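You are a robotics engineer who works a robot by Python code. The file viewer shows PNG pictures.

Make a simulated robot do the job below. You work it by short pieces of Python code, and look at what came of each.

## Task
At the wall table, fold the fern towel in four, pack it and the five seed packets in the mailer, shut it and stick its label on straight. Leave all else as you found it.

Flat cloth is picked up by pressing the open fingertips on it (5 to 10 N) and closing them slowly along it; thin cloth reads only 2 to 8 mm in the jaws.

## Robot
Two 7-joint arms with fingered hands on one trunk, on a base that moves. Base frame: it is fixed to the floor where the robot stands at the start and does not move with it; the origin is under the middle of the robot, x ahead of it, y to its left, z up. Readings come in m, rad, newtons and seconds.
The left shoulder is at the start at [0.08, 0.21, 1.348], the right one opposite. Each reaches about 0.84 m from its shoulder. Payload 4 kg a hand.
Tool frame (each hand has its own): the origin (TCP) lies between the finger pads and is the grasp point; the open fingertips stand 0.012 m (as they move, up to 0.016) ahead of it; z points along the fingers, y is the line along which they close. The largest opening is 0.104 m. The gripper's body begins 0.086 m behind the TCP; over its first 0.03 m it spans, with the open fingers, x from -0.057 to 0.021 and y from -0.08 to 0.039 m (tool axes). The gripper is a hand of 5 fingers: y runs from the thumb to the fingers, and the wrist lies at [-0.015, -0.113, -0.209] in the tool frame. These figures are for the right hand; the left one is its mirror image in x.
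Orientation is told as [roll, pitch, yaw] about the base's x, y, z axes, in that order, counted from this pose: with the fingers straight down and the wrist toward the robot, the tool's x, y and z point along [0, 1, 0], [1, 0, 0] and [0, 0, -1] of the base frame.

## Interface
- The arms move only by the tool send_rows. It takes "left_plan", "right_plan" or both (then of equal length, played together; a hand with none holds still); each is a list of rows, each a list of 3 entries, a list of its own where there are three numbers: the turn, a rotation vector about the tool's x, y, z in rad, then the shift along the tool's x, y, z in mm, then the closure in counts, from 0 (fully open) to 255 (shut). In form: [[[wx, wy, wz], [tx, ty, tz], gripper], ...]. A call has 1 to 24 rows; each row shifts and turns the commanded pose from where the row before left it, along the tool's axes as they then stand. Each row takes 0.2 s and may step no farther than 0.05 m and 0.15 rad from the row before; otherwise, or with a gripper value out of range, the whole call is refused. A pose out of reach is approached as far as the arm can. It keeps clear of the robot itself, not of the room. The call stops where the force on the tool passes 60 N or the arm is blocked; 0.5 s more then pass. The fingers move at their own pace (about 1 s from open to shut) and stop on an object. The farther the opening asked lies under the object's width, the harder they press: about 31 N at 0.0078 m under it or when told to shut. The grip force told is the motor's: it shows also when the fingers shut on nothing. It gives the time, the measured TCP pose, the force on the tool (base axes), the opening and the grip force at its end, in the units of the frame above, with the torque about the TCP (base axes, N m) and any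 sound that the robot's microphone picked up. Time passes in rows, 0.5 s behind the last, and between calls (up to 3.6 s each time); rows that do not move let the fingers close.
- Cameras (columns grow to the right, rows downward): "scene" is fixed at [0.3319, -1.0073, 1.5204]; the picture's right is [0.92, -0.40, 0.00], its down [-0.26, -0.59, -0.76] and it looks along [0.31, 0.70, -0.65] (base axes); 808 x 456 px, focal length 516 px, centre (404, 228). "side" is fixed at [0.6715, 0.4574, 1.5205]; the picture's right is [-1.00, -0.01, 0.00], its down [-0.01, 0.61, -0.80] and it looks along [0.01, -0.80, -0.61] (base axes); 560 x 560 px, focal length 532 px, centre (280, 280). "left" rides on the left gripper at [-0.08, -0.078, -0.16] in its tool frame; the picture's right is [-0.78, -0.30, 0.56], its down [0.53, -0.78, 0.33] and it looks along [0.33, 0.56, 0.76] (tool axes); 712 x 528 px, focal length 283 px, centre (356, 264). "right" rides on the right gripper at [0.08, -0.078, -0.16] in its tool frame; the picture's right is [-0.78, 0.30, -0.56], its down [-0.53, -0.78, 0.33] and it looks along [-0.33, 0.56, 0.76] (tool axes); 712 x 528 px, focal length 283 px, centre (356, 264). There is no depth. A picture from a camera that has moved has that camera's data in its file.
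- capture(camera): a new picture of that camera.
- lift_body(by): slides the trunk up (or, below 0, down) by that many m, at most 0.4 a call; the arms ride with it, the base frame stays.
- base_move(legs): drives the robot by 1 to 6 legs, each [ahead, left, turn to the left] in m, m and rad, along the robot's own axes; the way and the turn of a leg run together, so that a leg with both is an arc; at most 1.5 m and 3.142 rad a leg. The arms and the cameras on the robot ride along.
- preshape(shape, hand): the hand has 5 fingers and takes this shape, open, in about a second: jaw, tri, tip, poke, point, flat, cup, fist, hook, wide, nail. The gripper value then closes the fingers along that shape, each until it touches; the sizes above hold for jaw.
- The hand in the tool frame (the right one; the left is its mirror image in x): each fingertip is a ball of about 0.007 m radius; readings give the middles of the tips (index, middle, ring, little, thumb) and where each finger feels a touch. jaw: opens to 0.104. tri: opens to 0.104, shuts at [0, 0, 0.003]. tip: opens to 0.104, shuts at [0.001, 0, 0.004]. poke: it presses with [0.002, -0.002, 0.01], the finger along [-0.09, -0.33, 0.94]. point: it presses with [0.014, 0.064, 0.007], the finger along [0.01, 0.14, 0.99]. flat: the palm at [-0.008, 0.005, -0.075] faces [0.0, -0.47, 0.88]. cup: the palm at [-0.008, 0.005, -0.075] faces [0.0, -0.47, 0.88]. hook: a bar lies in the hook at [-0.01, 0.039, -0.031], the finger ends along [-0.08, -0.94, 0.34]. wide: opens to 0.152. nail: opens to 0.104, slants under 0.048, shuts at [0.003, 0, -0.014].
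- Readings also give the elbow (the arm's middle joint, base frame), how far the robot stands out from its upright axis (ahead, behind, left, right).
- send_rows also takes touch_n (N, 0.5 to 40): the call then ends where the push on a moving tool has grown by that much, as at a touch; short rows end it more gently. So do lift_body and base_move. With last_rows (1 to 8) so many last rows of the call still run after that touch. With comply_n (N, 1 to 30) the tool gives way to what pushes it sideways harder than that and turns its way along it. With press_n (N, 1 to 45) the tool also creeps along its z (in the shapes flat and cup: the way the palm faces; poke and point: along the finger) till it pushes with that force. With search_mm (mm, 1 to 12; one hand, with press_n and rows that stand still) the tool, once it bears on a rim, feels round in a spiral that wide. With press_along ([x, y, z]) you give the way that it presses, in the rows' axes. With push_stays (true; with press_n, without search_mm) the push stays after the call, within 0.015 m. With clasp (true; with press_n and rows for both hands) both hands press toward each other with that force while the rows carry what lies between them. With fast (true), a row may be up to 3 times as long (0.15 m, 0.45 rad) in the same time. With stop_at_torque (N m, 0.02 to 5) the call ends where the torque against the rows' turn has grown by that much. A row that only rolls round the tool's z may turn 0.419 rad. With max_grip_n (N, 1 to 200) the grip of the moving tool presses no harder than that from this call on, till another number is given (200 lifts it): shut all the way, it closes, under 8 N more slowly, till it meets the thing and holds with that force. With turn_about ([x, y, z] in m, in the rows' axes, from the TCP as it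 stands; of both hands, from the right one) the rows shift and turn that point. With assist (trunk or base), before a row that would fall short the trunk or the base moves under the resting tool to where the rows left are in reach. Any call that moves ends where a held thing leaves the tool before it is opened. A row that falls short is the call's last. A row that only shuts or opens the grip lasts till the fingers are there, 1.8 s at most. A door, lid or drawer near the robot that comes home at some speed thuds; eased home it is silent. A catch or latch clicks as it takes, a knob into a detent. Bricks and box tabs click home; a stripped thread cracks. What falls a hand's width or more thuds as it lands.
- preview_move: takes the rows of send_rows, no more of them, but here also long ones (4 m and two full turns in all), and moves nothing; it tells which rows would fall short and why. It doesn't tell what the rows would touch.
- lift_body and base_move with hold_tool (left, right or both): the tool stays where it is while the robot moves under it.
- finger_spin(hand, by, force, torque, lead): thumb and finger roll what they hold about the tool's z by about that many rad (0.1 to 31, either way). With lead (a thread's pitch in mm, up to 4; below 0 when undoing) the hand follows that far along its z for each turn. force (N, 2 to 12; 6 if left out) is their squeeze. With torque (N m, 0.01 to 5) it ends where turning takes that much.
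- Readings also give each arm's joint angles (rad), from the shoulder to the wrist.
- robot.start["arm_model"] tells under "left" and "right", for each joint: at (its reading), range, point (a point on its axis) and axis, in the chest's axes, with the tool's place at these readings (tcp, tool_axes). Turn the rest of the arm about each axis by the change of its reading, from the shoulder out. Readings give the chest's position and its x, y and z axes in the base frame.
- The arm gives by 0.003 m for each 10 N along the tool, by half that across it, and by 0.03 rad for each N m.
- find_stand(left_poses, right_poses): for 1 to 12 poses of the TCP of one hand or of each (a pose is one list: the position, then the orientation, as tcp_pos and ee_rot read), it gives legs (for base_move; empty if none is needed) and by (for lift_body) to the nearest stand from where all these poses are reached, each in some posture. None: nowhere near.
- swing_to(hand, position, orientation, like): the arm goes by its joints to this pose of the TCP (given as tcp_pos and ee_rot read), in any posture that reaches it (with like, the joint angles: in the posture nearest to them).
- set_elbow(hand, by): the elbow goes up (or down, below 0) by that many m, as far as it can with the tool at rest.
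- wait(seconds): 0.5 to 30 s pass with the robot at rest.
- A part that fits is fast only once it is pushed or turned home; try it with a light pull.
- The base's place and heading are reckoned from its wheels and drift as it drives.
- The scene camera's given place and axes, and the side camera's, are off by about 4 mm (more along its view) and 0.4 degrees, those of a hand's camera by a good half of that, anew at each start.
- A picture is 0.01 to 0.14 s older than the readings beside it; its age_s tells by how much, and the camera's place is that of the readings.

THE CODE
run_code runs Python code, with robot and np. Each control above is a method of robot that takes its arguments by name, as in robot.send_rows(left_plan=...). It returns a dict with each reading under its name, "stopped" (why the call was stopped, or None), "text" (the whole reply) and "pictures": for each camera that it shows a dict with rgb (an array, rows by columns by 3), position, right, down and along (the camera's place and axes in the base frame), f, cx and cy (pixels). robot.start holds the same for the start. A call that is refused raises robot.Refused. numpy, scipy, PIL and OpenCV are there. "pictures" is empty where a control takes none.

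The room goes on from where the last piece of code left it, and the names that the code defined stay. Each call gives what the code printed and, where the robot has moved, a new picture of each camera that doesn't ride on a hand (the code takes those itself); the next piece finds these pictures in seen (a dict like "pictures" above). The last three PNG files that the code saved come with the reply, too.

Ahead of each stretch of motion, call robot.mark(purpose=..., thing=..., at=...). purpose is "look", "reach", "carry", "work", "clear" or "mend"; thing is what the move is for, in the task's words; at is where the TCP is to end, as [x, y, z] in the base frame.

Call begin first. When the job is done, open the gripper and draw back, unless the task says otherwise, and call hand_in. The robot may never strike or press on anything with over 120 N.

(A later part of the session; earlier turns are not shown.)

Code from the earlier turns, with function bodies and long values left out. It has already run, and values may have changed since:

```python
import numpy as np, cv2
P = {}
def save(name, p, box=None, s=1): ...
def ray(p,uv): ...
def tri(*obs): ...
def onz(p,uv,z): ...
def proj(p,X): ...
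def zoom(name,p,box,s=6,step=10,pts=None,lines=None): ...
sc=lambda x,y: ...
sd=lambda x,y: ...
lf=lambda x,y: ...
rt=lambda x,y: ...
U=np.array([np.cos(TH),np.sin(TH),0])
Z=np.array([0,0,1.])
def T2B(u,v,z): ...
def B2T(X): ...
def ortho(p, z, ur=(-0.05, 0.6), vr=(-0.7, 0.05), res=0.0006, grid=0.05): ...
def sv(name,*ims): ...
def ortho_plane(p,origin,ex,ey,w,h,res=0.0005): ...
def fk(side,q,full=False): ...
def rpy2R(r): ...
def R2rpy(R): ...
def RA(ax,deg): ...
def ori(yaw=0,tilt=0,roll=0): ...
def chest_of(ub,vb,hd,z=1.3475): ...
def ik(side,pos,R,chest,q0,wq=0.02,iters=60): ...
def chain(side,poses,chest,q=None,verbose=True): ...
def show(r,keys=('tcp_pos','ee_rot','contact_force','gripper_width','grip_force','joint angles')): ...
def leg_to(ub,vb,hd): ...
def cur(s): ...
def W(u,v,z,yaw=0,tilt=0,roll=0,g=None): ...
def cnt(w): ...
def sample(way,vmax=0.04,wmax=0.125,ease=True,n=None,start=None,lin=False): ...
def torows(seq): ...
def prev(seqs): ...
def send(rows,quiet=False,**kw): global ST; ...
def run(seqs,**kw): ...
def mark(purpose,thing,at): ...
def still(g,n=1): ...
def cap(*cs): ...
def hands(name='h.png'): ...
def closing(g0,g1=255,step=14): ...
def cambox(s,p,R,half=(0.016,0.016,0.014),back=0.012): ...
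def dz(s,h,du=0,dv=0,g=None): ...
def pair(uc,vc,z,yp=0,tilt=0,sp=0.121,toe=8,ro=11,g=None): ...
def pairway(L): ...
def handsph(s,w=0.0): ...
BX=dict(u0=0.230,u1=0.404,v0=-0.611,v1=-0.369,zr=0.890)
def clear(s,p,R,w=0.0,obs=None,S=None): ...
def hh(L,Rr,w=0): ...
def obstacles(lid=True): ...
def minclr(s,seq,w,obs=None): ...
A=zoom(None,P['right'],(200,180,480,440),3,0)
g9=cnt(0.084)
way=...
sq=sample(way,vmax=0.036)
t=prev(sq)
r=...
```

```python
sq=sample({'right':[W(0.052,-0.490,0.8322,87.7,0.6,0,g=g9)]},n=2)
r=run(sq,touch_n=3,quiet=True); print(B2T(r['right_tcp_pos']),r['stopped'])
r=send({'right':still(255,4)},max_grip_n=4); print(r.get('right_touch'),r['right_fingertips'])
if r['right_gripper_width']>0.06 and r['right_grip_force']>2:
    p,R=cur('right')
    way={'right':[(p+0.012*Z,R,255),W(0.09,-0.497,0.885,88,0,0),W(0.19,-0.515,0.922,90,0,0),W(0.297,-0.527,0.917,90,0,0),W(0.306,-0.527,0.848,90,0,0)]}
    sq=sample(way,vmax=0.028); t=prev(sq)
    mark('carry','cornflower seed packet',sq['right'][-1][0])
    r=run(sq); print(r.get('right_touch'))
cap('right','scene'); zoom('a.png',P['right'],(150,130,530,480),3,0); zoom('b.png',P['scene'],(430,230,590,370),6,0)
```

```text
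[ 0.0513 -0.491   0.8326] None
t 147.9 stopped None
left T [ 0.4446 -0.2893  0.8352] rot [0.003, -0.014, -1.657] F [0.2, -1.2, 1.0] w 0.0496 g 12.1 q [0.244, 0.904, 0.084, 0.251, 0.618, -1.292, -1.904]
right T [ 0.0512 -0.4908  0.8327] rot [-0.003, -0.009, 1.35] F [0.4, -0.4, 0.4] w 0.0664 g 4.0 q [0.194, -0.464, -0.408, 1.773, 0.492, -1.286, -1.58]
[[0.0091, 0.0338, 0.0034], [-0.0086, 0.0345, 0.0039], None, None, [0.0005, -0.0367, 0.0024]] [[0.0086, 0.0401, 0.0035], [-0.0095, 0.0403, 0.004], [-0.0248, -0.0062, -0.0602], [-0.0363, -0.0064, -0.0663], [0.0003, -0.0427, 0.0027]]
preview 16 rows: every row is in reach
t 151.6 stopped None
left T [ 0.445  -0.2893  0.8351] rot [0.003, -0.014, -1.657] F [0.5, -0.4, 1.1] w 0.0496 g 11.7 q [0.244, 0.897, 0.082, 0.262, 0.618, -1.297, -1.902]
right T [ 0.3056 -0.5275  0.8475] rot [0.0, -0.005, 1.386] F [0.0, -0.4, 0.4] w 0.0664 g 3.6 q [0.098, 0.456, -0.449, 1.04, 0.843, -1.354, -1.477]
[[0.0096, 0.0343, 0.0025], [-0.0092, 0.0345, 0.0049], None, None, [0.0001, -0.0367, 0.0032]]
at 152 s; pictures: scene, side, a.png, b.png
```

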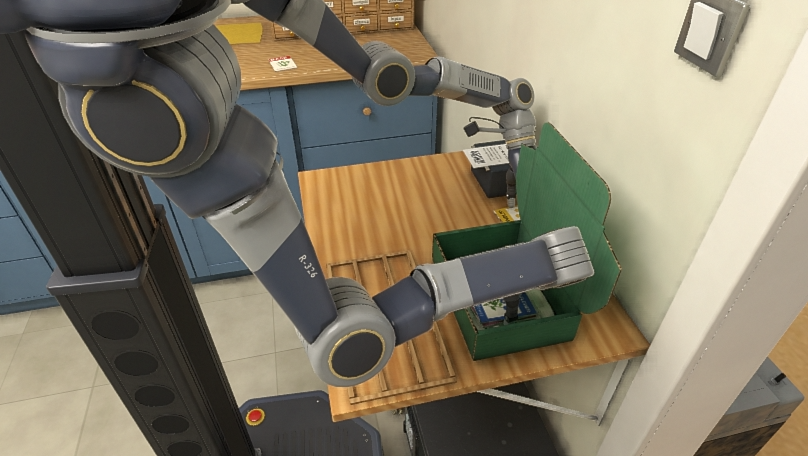

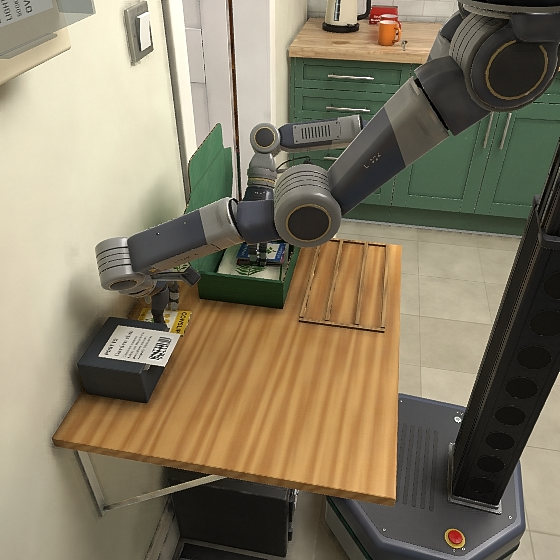

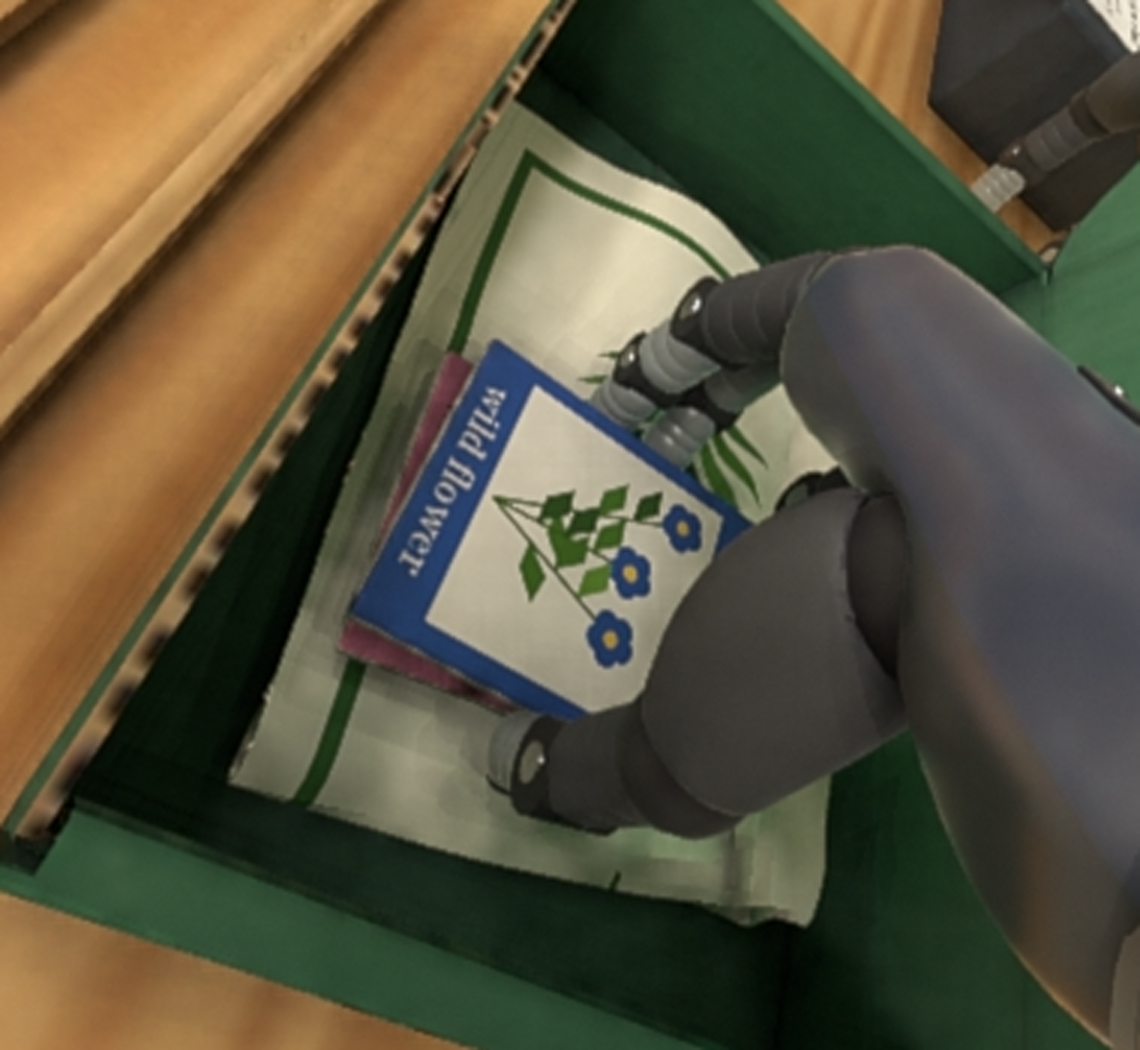

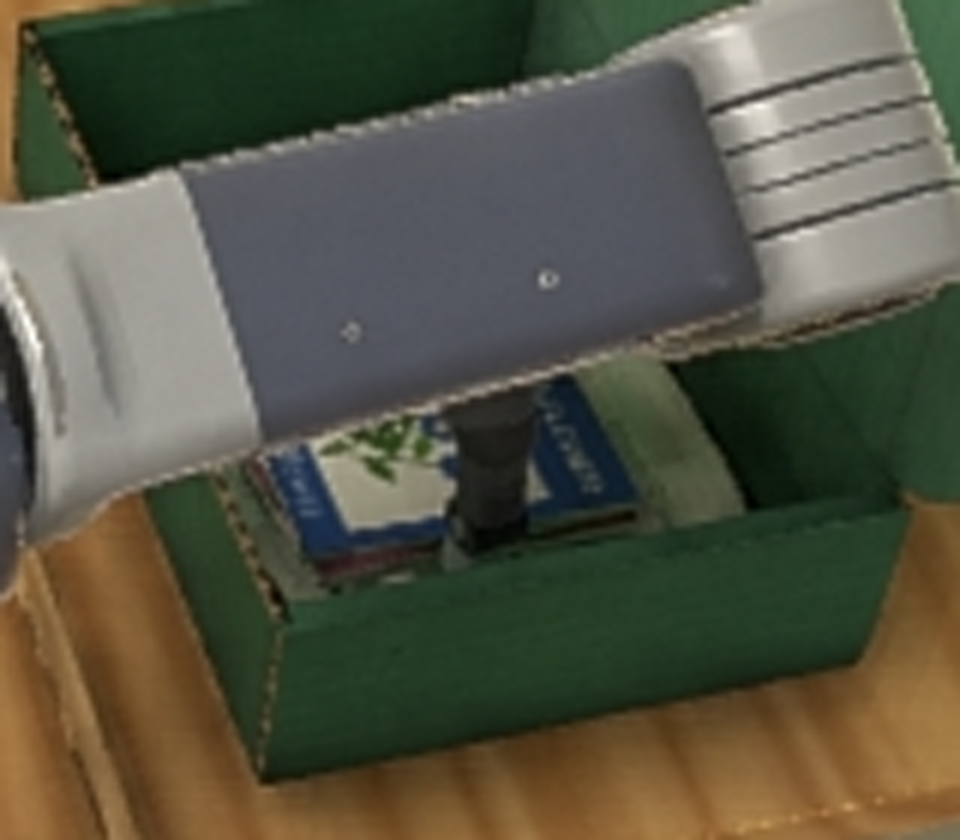

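```python
r=send({'right':[[[0,0,0],[0,0,2],255],[[0,0,0],[0,0,0],g9]]},quiet=True)
way={'right':[W(0.305,-0.528,0.905,90,0,0,g=g9),W(0.27,-0.58,0.935,80,0,0),W(0.20,-0.68,0.95,65,0,0)]}
sq=sample(way,vmax=0.036); t=prev(sq)
if t.startswith('every row'):
    mark('clear','cornflower seed packet',sq['right'][-1][0])
    r=run(sq); print(r['left_fingertips'],r.get('left_touch'))
    cap('left','side'); zoom('a.png',P['left'],(280,230,460,410),6,0); zoom('b.png',P['side'],(130,270,210,350),12,0)
```

```text
preview 10 rows: every row is in reach
t 156.2 stopped None
left T [ 0.4448 -0.2896  0.8352] rot [0.003, -0.014, -1.659] F [0.4, 0.6, 0.2] w 0.0496 g 11.6 q [0.244, 0.901, 0.082, 0.255, 0.618, -1.293, -1.904]
right T [ 0.2008 -0.6763  0.9509] rot [-0.002, 0.005, 0.952] F [-0.1, 0.0, 0.3] w 0.0835 g 0.1 q [0.571, 0.058, -0.26, 1.836, 0.675, -1.799, -1.342]
[[-0.0069, 0.0314, 0.0045], [0.0113, 0.0338, 0.0032], [0.0279, 0.0259, -0.0003], [0.0435, 0.0293, -0.012], [-0.0003, -0.0337, 0.0029]] [[-0.0102, 0.0328, 0.0115], [0.0141, 0.0328, 0.0115], None, None, [0.0046, -0.036, 0.01]]
at 156 s; pictures: scene, side, a.png, b.png
```

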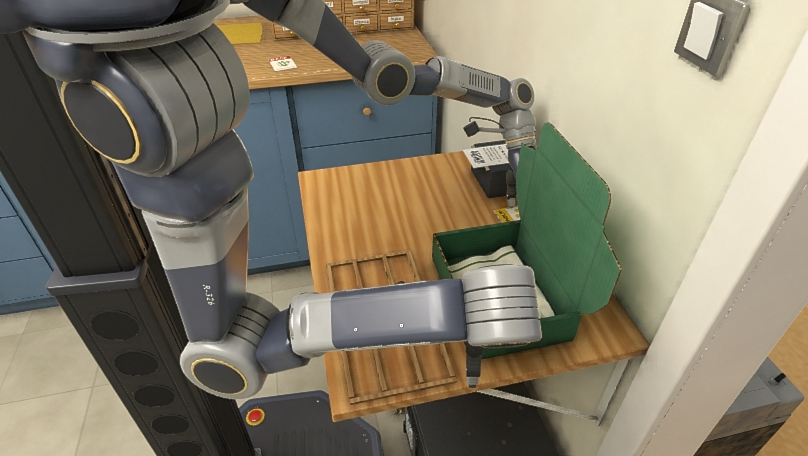

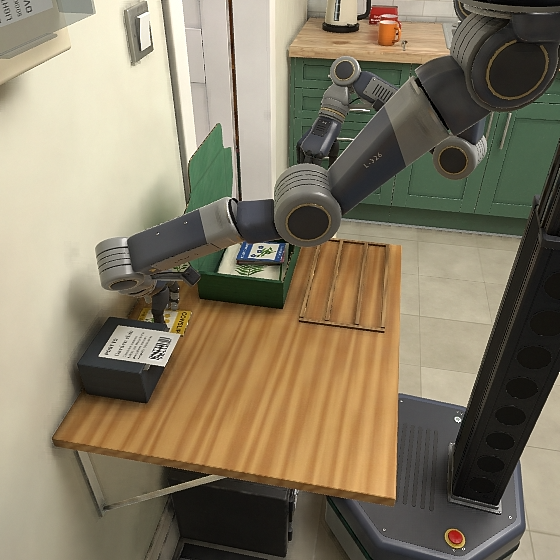

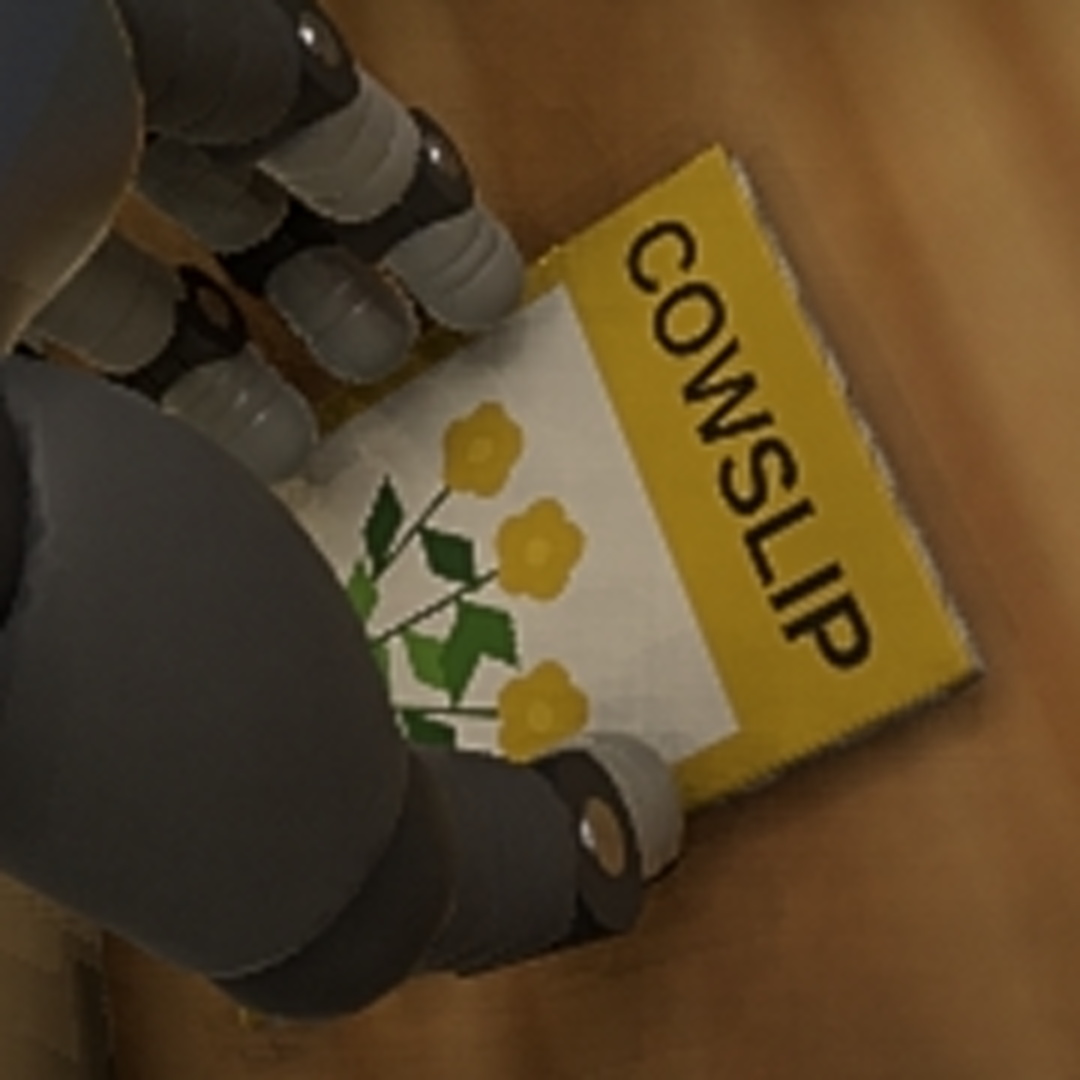

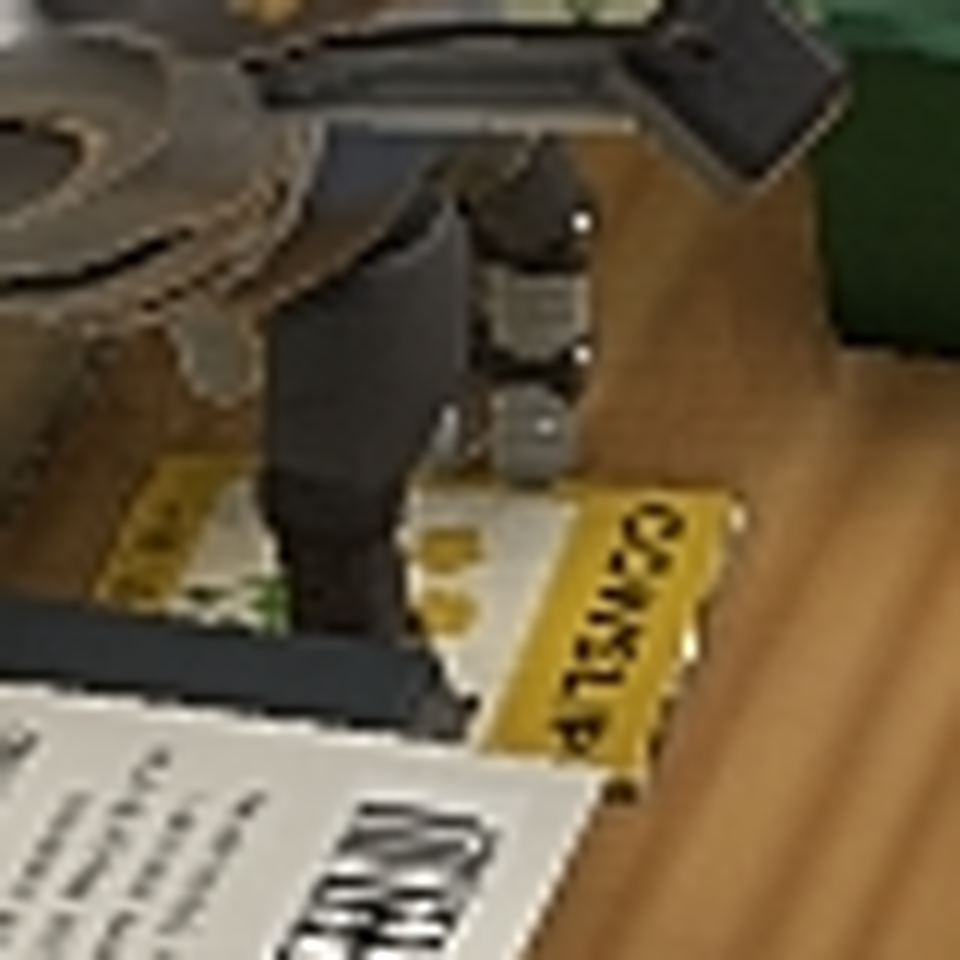

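```python
p,R=cur('left')
way={'left':[(p+0.008*Z-0.003*U,R,255),W(0.39,-0.279,0.85,-85,0.5,0),W(0.335,-0.275,0.856,-86,0.5,0)]}
sq=sample(way,vmax=0.018); print(minclr('left',sq['left'],0.055))
mark('carry','cowslip seed packet',T2B(0.305,-0.45,0.85))
r=run(sq); print(r['left_fingertips'],r.get('left_touch'))
cap('left','side','scene'); zoom('a.png',P['left'],(280,200,520,440),4,0); zoom('b.png',P['side'],(150,260,280,380),8,0)
```

```text
wall:0.018/19 wall:0.021/19 dust2:0.020/4 dust3:0.017/4 printer:0.016/22 dust3:0.017/9 dust3:0.019/14 dust3:0.024/14 dust2:0.027/17 dust2:0.029/17
t 158.4 stopped None
left T [ 0.3352 -0.2753  0.8555] rot [0.002, -0.011, -1.683] F [0.1, -0.6, 0.0] w 0.0496 g 11.9 q [0.286, 0.419, 0.079, 1.08, 0.611, -1.632, -1.777]
right T [ 0.2008 -0.6764  0.9511] rot [0.0, 0.005, 0.952] F [0.1, 0.3, 0.4] w 0.0835 g 0.0 q [0.569, 0.059, -0.26, 1.834, 0.675, -1.799, -1.34]
[[-0.0069, 0.0314, 0.0045], [0.0113, 0.0338, 0.0032], [0.0279, 0.0259, -0.0003], [0.0435, 0.0293, -0.012], [-0.0003, -0.0337, 0.0029]] [[-0.0101, 0.0332, 0.0118], [0.014, 0.0337, 0.0119], None, None, [0.0048, -0.0368, 0.0105]]
at 158 s; pictures: scene, side, a.png, b.png
```

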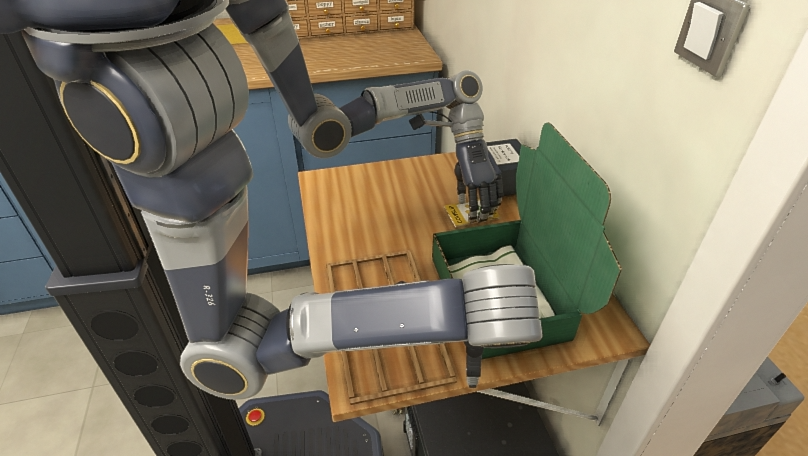

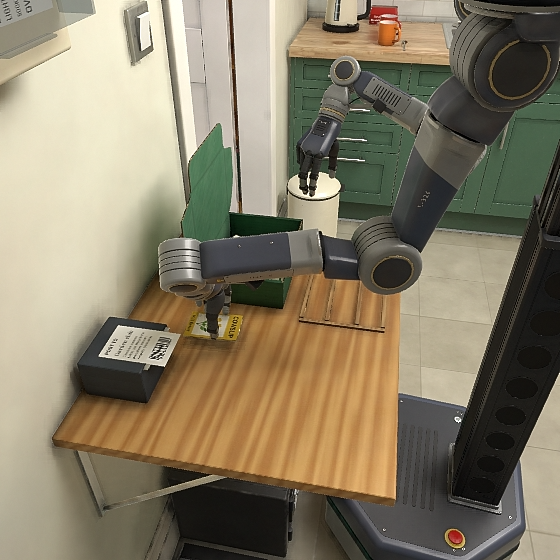

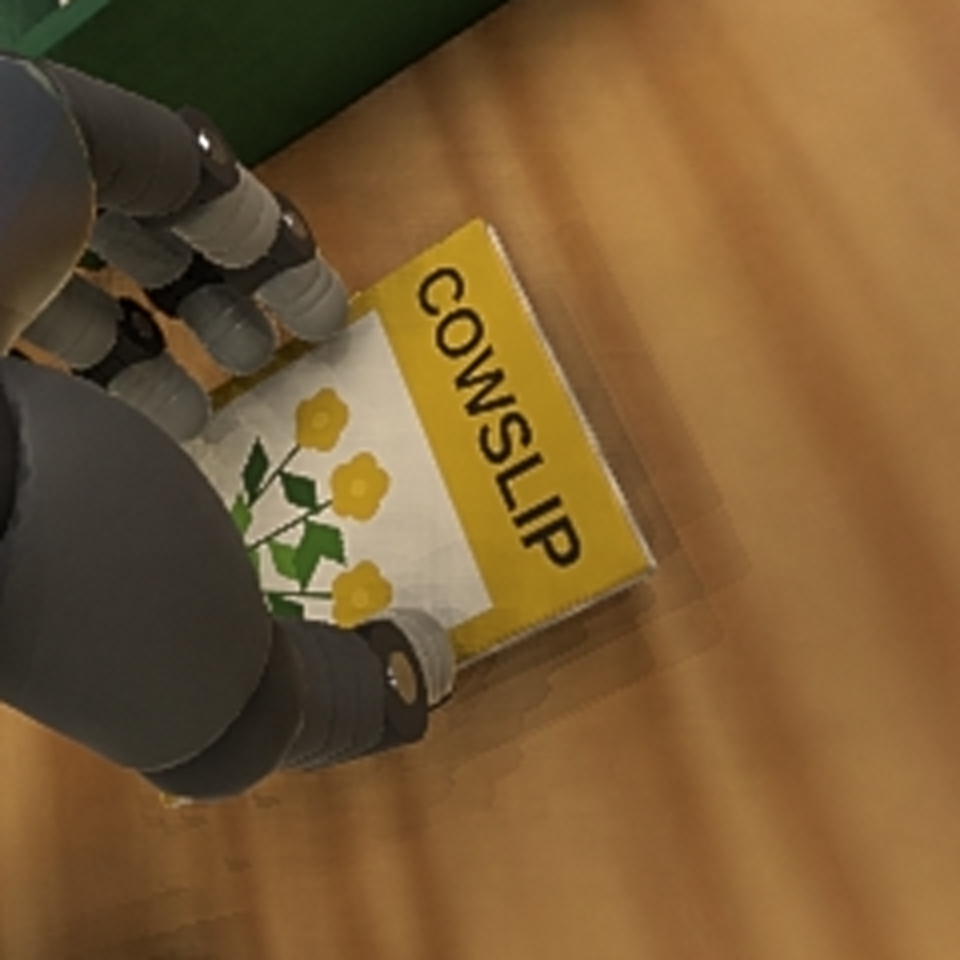

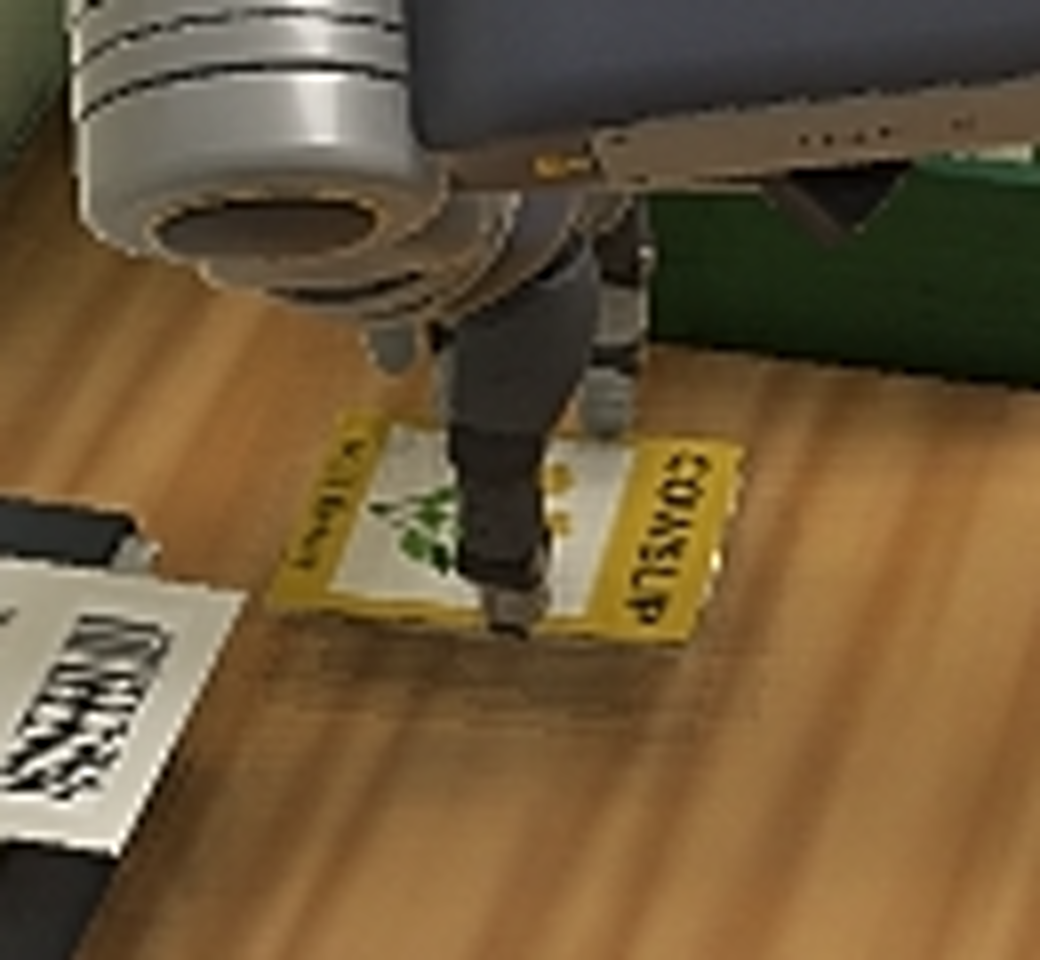

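```python
way={'left':[W(0.305,-0.295,0.905,-88,0.5,0),W(0.298,-0.35,0.924,-90,0.5,0),W(0.297,-0.44,0.917,-90,0.5,0),W(0.297,-0.447,0.849,-90,0.5,0)]}
sq=sample(way,vmax=0.028); t=prev(sq); print(minclr('left',sq['left'],0.06))
if t.startswith('every row'):
    r=run(sq); print(r.get('left_touch'))
    cap('left'); zoom('a.png',P['left'],(200,130,580,480),3,0)
    if not r['stopped']:
        r=send({'left':[[[0,0,0],[0,0,0],cnt(0.066)]]}); print(r.get('left_touch'))
        cap('left'); zoom('b.png',P['left'],(200,130,580,480),3,0)
```

```text
preview 13 rows: every row is in reach
dust2:0.028/17 dust3:0.027/18 lwall:0.032/6 lwall:0.029/6 lwall:0.022/0 lwall:0.022/5 lwall:0.029/0 lwall:0.026/20 lwall:0.021/20 lwall:0.025/20 lwall:0.022/20 lwall:0.014/21 lwall:0.011/22 lwall:0.008/22
t 161.4 stopped None
left T [ 0.2962 -0.4482  0.8471] rot [-0.004, -0.01, -1.753] F [-1.0, 0.7, 1.1] w 0.0496 g 12.4 q [-0.063, 0.298, -0.072, 1.206, 0.674, -1.388, -1.44]
right T [ 0.2007 -0.6767  0.9511] rot [0.002, 0.004, 0.953] F [0.3, 0.2, -1.2] w 0.0835 g 0.1 q [0.569, 0.059, -0.26, 1.836, 0.675, -1.799, -1.342]
[[-0.0105, 0.0329, 0.0115], [0.0149, 0.0331, 0.012], None, None, [0.0053, -0.0367, 0.0105]]
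t 162.7 stopped None
left T [ 0.2964 -0.4482  0.8471] rot [-0.004, -0.01, -1.753] F [0.2, -0.1, 0.3] w 0.0665 g 0.0 q [-0.063, 0.298, -0.072, 1.208, 0.672, -1.388, -1.44]
right T [ 0.2008 -0.6768  0.951 ] rot [0.002, 0.004, 0.953] F [-0.1, -0.6, 0.6] w 0.0835 g 0.1 q [0.569, 0.059, -0.26, 1.834, 0.675, -1.799, -1.34]
None
at 163 s; pictures: scene, side, a.png, b.png
```

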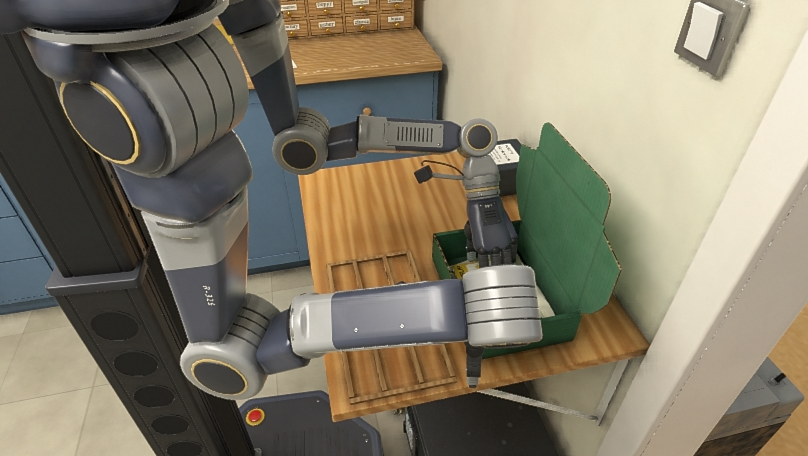

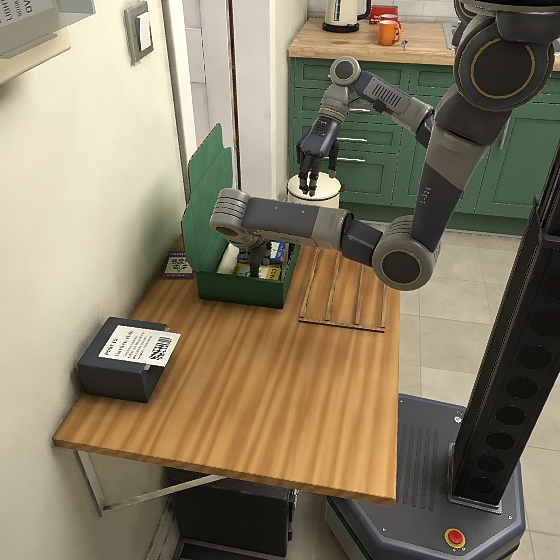

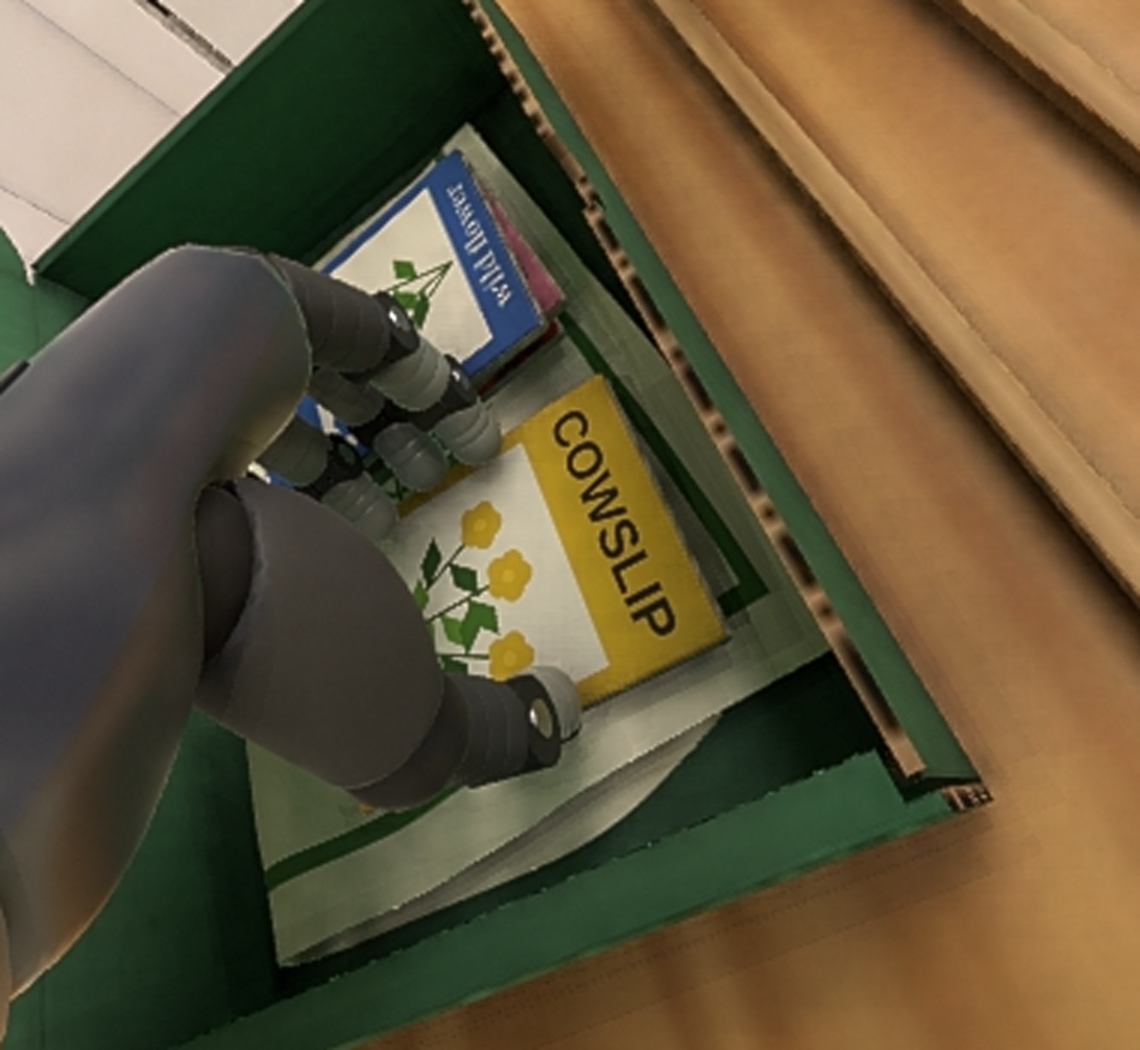

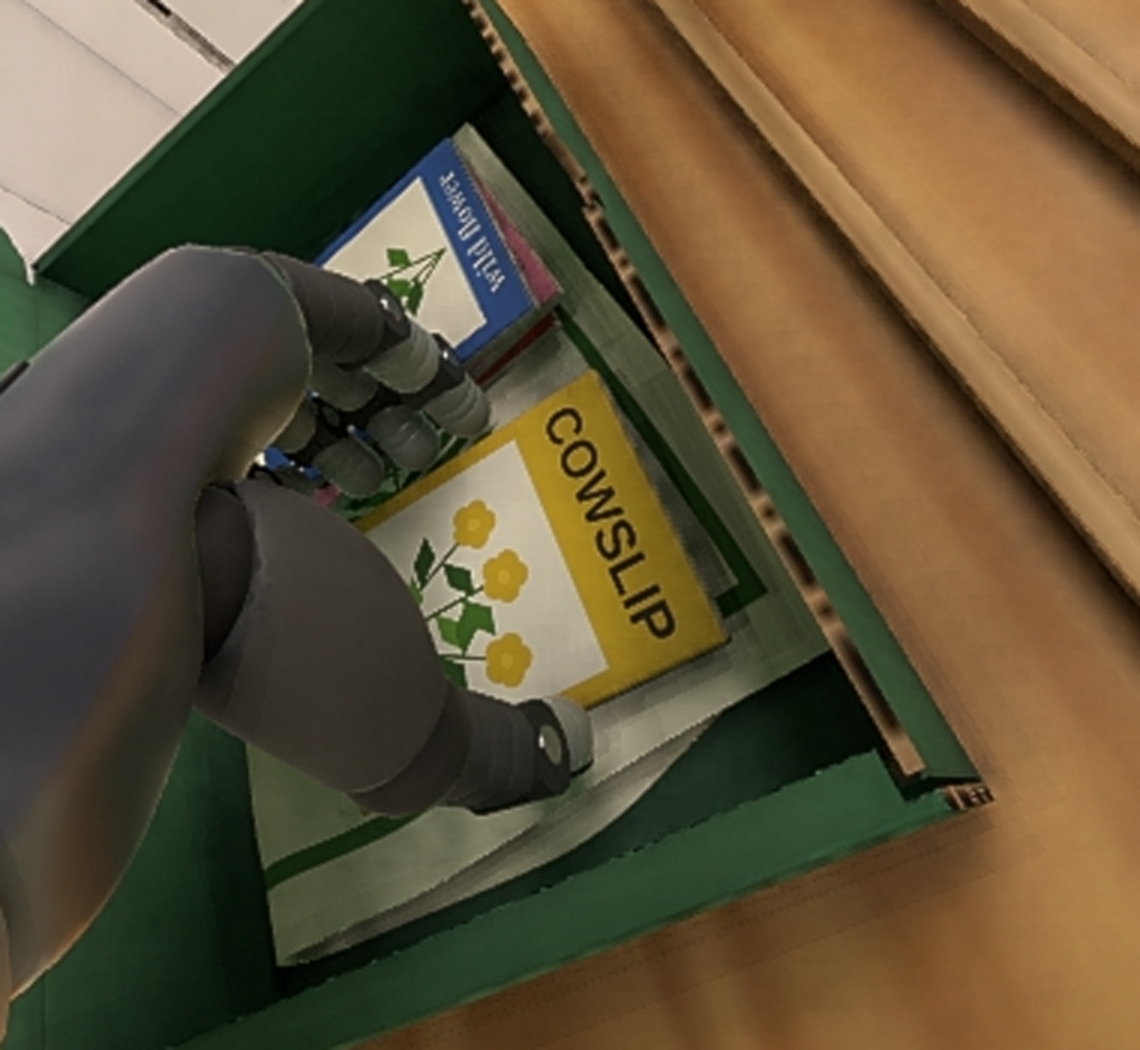

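```python
BX.update(u1=0.405,v1=-0.368)
FT=np.array([0.002,0.058,0.004])
def WF(u,v,z,yaw,tilt=0,roll=0,g=None,pt=FT):
    R=ori(yaw,tilt,roll); return (T2B(u,v,z)-R@pt,R,g)
for a in [(0.465,-0.443,0.831,-82),(0.465,-0.443,0.831,-78),(0.465,-0.45,0.831,-80),(0.46,-0.39,0.831,-78),(0.452,-0.335,0.831,-68),(0.44,-0.315,0.831,-52),(0.415,-0.30,0.831,-38),(0.37,-0.29,0.831,-20)]:
    w=WF(*a); print(a,B2T(w[0]),{k:v for k,v in clear('left',w[0],w[1],0.104).items() if v[0]<0.02})
way={'left':[W(0.298,-0.446,0.905,-90,0,0),W(0.30,-0.37,0.922,-88,0,0,g=cnt(0.05)),W(0.325,-0.285,0.885,-84,0,0),W(0.385,-0.275,0.853,-82,0,0),W(0.445,-0.29,0.848,-81,0,0),W(0.452,-0.33,0.848,-80,0,0,g=cnt(0.08)),WF(0.465,-0.445,0.842,-80,0,0,g=0)]}
sq=sample(way,vmax=0.034); t=prev(sq)
print([min(v[0] for v in clear('left',a[0],a[1],0.104*(1-a[2]/255)).values()) for a in sq['left']])
```

```text
(0.465, -0.443, 0.831, -82) [ 0.4549 -0.3858  0.835 ] {'wall': (0.007, 17), 'dust2': (0.016, 35), 'dust3': (0.003, 35)}
(0.465, -0.443, 0.831, -78) [ 0.451  -0.3867  0.835 ] {'wall': (0.008, 17), 'lid': (0.019, 30), 'dust0': (0.018, 30), 'dust1': (0.016, 31), 'dust2': (0.011, 32), 'dust3': (0.006, 33)}
(0.465, -0.45, 0.831, -80) [ 0.453  -0.3932  0.835 ] {'wall': (0.007, 17), 'dust1': (0.016, 32), 'dust2': (0.01, 35), 'dust3': (0.004, 35)}
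(0.46, -0.39, 0.831, -78) [ 0.446  -0.3337  0.835 ] {'wall': (0.013, 17), 'dust1': (0.019, 29), 'dust2': (0.017, 29), 'dust3': (0.014, 30)}
(0.452, -0.335, 0.831, -68) [ 0.4284 -0.282   0.835 ] {'printer': (0.007, 21)}
(0.44, -0.315, 0.831, -52) [ 0.4027 -0.2705  0.835 ] {}
(0.415, -0.3, 0.831, -38) [ 0.3681 -0.2659  0.835 ] {}
(0.37, -0.29, 0.831, -20) [ 0.3148 -0.272   0.835 ] {}
preview 17 rows: every row is in reach
[0.009, 0.012, 0.02, 0.02, 0.019, 0.031, 0.016, 0.02, 0.024, 0.017, 0.017, 0.015, 0.017, 0.015, 0.009, 0.008, 0.007, 0.005]
at 163 s; pictures: scene, side
```

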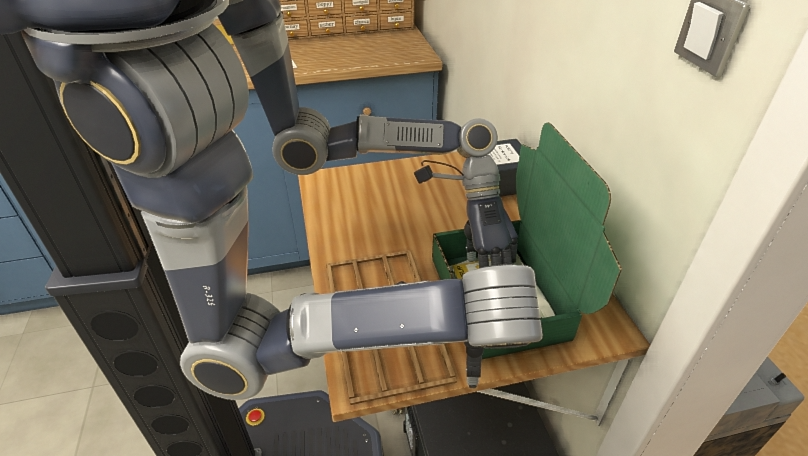

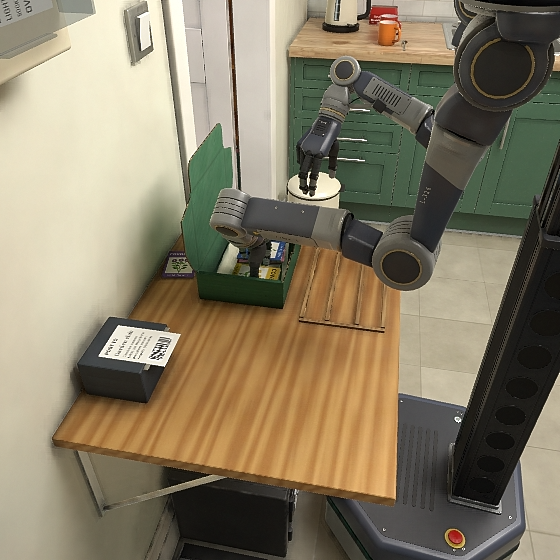

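```python
way={'left':[W(0.298,-0.446,0.905,-90,0,0),W(0.30,-0.37,0.922,-88,0,0,g=cnt(0.05)),W(0.325,-0.285,0.885,-84,0,0),W(0.385,-0.275,0.853,-82,0,0),W(0.443,-0.29,0.848,-80,0,0),W(0.451,-0.335,0.848,-79,0,0,g=cnt(0.085))]}
sq=sample(way,vmax=0.034)
mark('reach','foxglove seed packet',WF(0.465,-0.441,0.831,-79)[0])
r=run(sq)
if not r['stopped']:
    sq=sample({'left':[WF(0.465,-0.441,0.840,-79,0,0,g=0)]},n=4)
    r=run(sq,touch_n=2.5)
cap('left','side'); p,R=cur('left'); tips=[p+R@np.array(x) for x in r['left_fingertips']]; print([B2T(x) for x in tips])
zoom('a.png',P['left'],(100,0,500,400),2.6,0,pts=[x*[1,1,0]+[0,0,0.824] for x in tips]); zoom('b.png',P['side'],(110,190,260,340),7,0,pts=[x*[1,1,0]+[0,0,0.824] for x in tips])
```

```text
t 166.7 stopped None
left T [ 0.4488 -0.3331  0.8522] rot [0.002, 0.001, -1.557] F [-0.1, 0.3, -0.4] w 0.0864 g 0.0 q [0.145, 0.785, 0.072, 0.517, 0.618, -1.295, -1.66]
right T [ 0.2008 -0.6766  0.951 ] rot [-0.002, 0.005, 0.953] F [-0.1, -0.2, 0.0] w 0.0835 g 0.0 q [0.569, 0.058, -0.26, 1.838, 0.675, -1.799, -1.342]
t 169.2 stopped None
left T [ 0.4536 -0.3833  0.8413] rot [0.0, 0.001, -1.557] F [-0.1, -0.1, -0.7] w 0.0972 g 0.0 q [0.045, 0.824, 0.075, 0.415, 0.63, -1.183, -1.62]
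right T [ 0.2008 -0.6767  0.951 ] rot [0.0, 0.004, 0.952] F [0.5, 0.4, -0.1] w 0.0835 g 0.1 q [0.569, 0.058, -0.26, 1.838, 0.675, -1.799, -1.342]
[array([ 0.4589, -0.4421,  0.8381]), array([ 0.4761, -0.4396,  0.8384]), array([ 0.4924, -0.4355,  0.8396]), array([ 0.5067, -0.4311,  0.8604]), array([ 0.4424, -0.3258,  0.8398])]
at 170 s; pictures: scene, side, a.png, b.png
```

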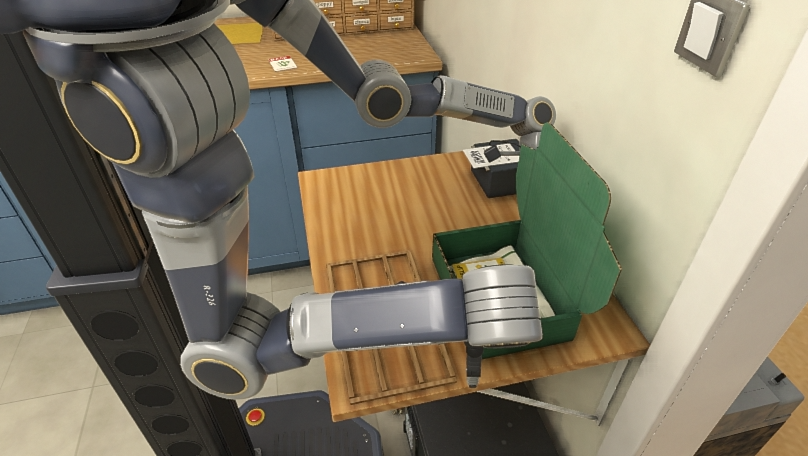

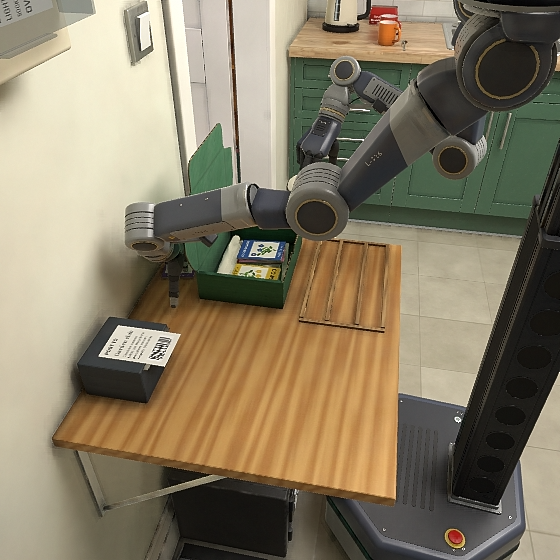

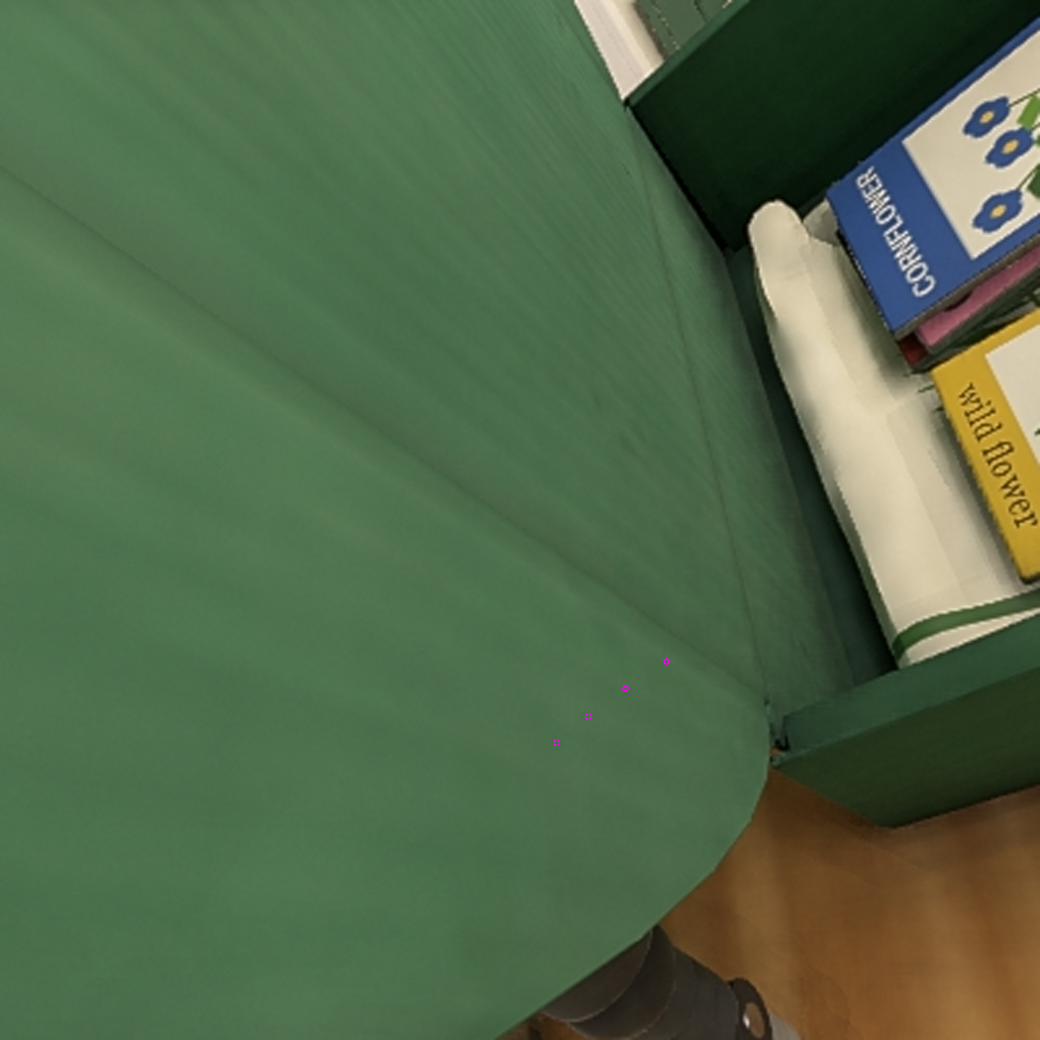

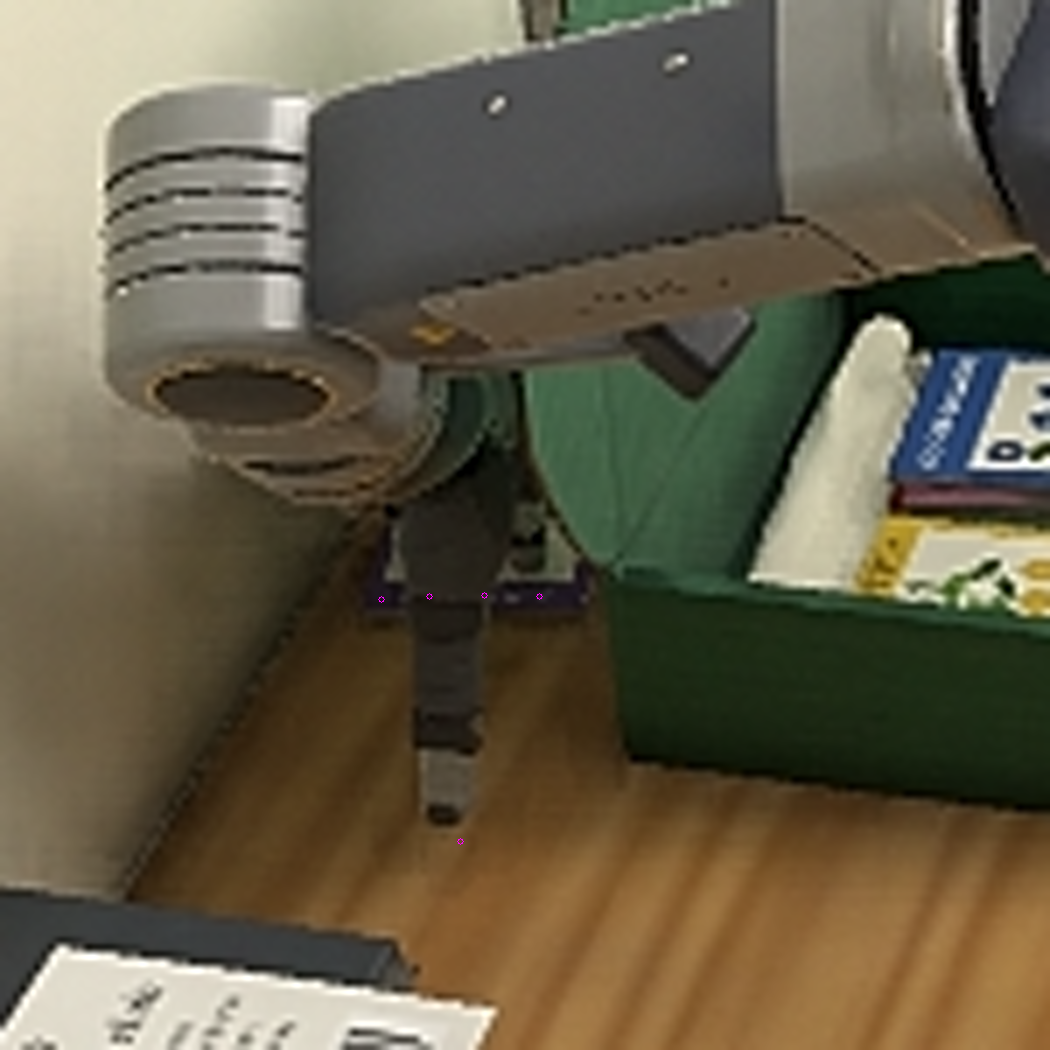

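```python
mark('work','foxglove seed packet',WF(0.452,-0.34,0.831,-69)[0])
r=send({'left':[[[0,0,0],[0,0,5],0]]+still(0,4)},press_n=4); print(r['left_torque'],r.get('left_touch'))
if r['left_contact_force'][2]>2:
    p,R=cur('left'); zf=(p+R@FT)[2]
    sq=sample({'left':[WF(0.459,-0.395,zf,-78),WF(0.452,-0.34,zf,-69)]},vmax=0.014)
    r=run(sq,press_n=4); print(r['left_torque'],r.get('left_touch'))
cap('left','side'); p,R=cur('left'); tips=[p+R@np.array(x) for x in r['left_fingertips']]; print([B2T(x) for x in tips])
zoom('b.png',P['side'],(110,210,260,360),7,0,pts=[x*[1,1,0]+[0,0,0.824] for x in tips])
sv('a.png',ortho(P['left'],0.824,(0.33,0.54),(-0.50,-0.2),0.0003))
```

```text
t 172.1 stopped None
left T [ 0.4545 -0.3841  0.8358] rot [0.003, -0.007, -1.558] F [-1.5, 1.1, 4.7] w 0.0981 g 0.0 q [0.051, 0.834, 0.082, 0.377, 0.642, -1.164, -1.649]
right T [ 0.2006 -0.6766  0.9511] rot [0.001, 0.008, 0.952] F [0.4, -0.4, 0.0] w 0.0835 g 0.1 q [0.569, 0.059, -0.26, 1.836, 0.675, -1.799, -1.342]
[-0.26, -0.05, -0.04] [None, [0.009, 0.0624, 0.0122], None, None, None]
t 174.6 stopped None
left T [ 0.4289 -0.2861  0.8307] rot [0.008, -0.001, -1.394] F [-0.3, -1.6, 4.7] w 0.0981 g 0.1 q [0.229, 0.649, 0.105, 0.668, 0.606, -1.271, -1.614]
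right T [ 0.2006 -0.6768  0.951 ] rot [0.0, 0.005, 0.954] F [0.1, 0.3, 0.0] w 0.0835 g 0.1 q [0.569, 0.059, -0.26, 1.836, 0.675, -1.799, -1.342]
[-0.27, -0.07, -0.01] [None, [0.0084, 0.0641, 0.0116], None, None, None]
[array([ 0.4436, -0.3433,  0.8276]), array([ 0.4606, -0.3385,  0.828 ]), array([ 0.4756, -0.3313,  0.8294]), array([ 0.4889, -0.3247,  0.8503]), array([ 0.4084, -0.2312,  0.829 ])]
at 175 s; pictures: scene, side, b.png, a.png
```

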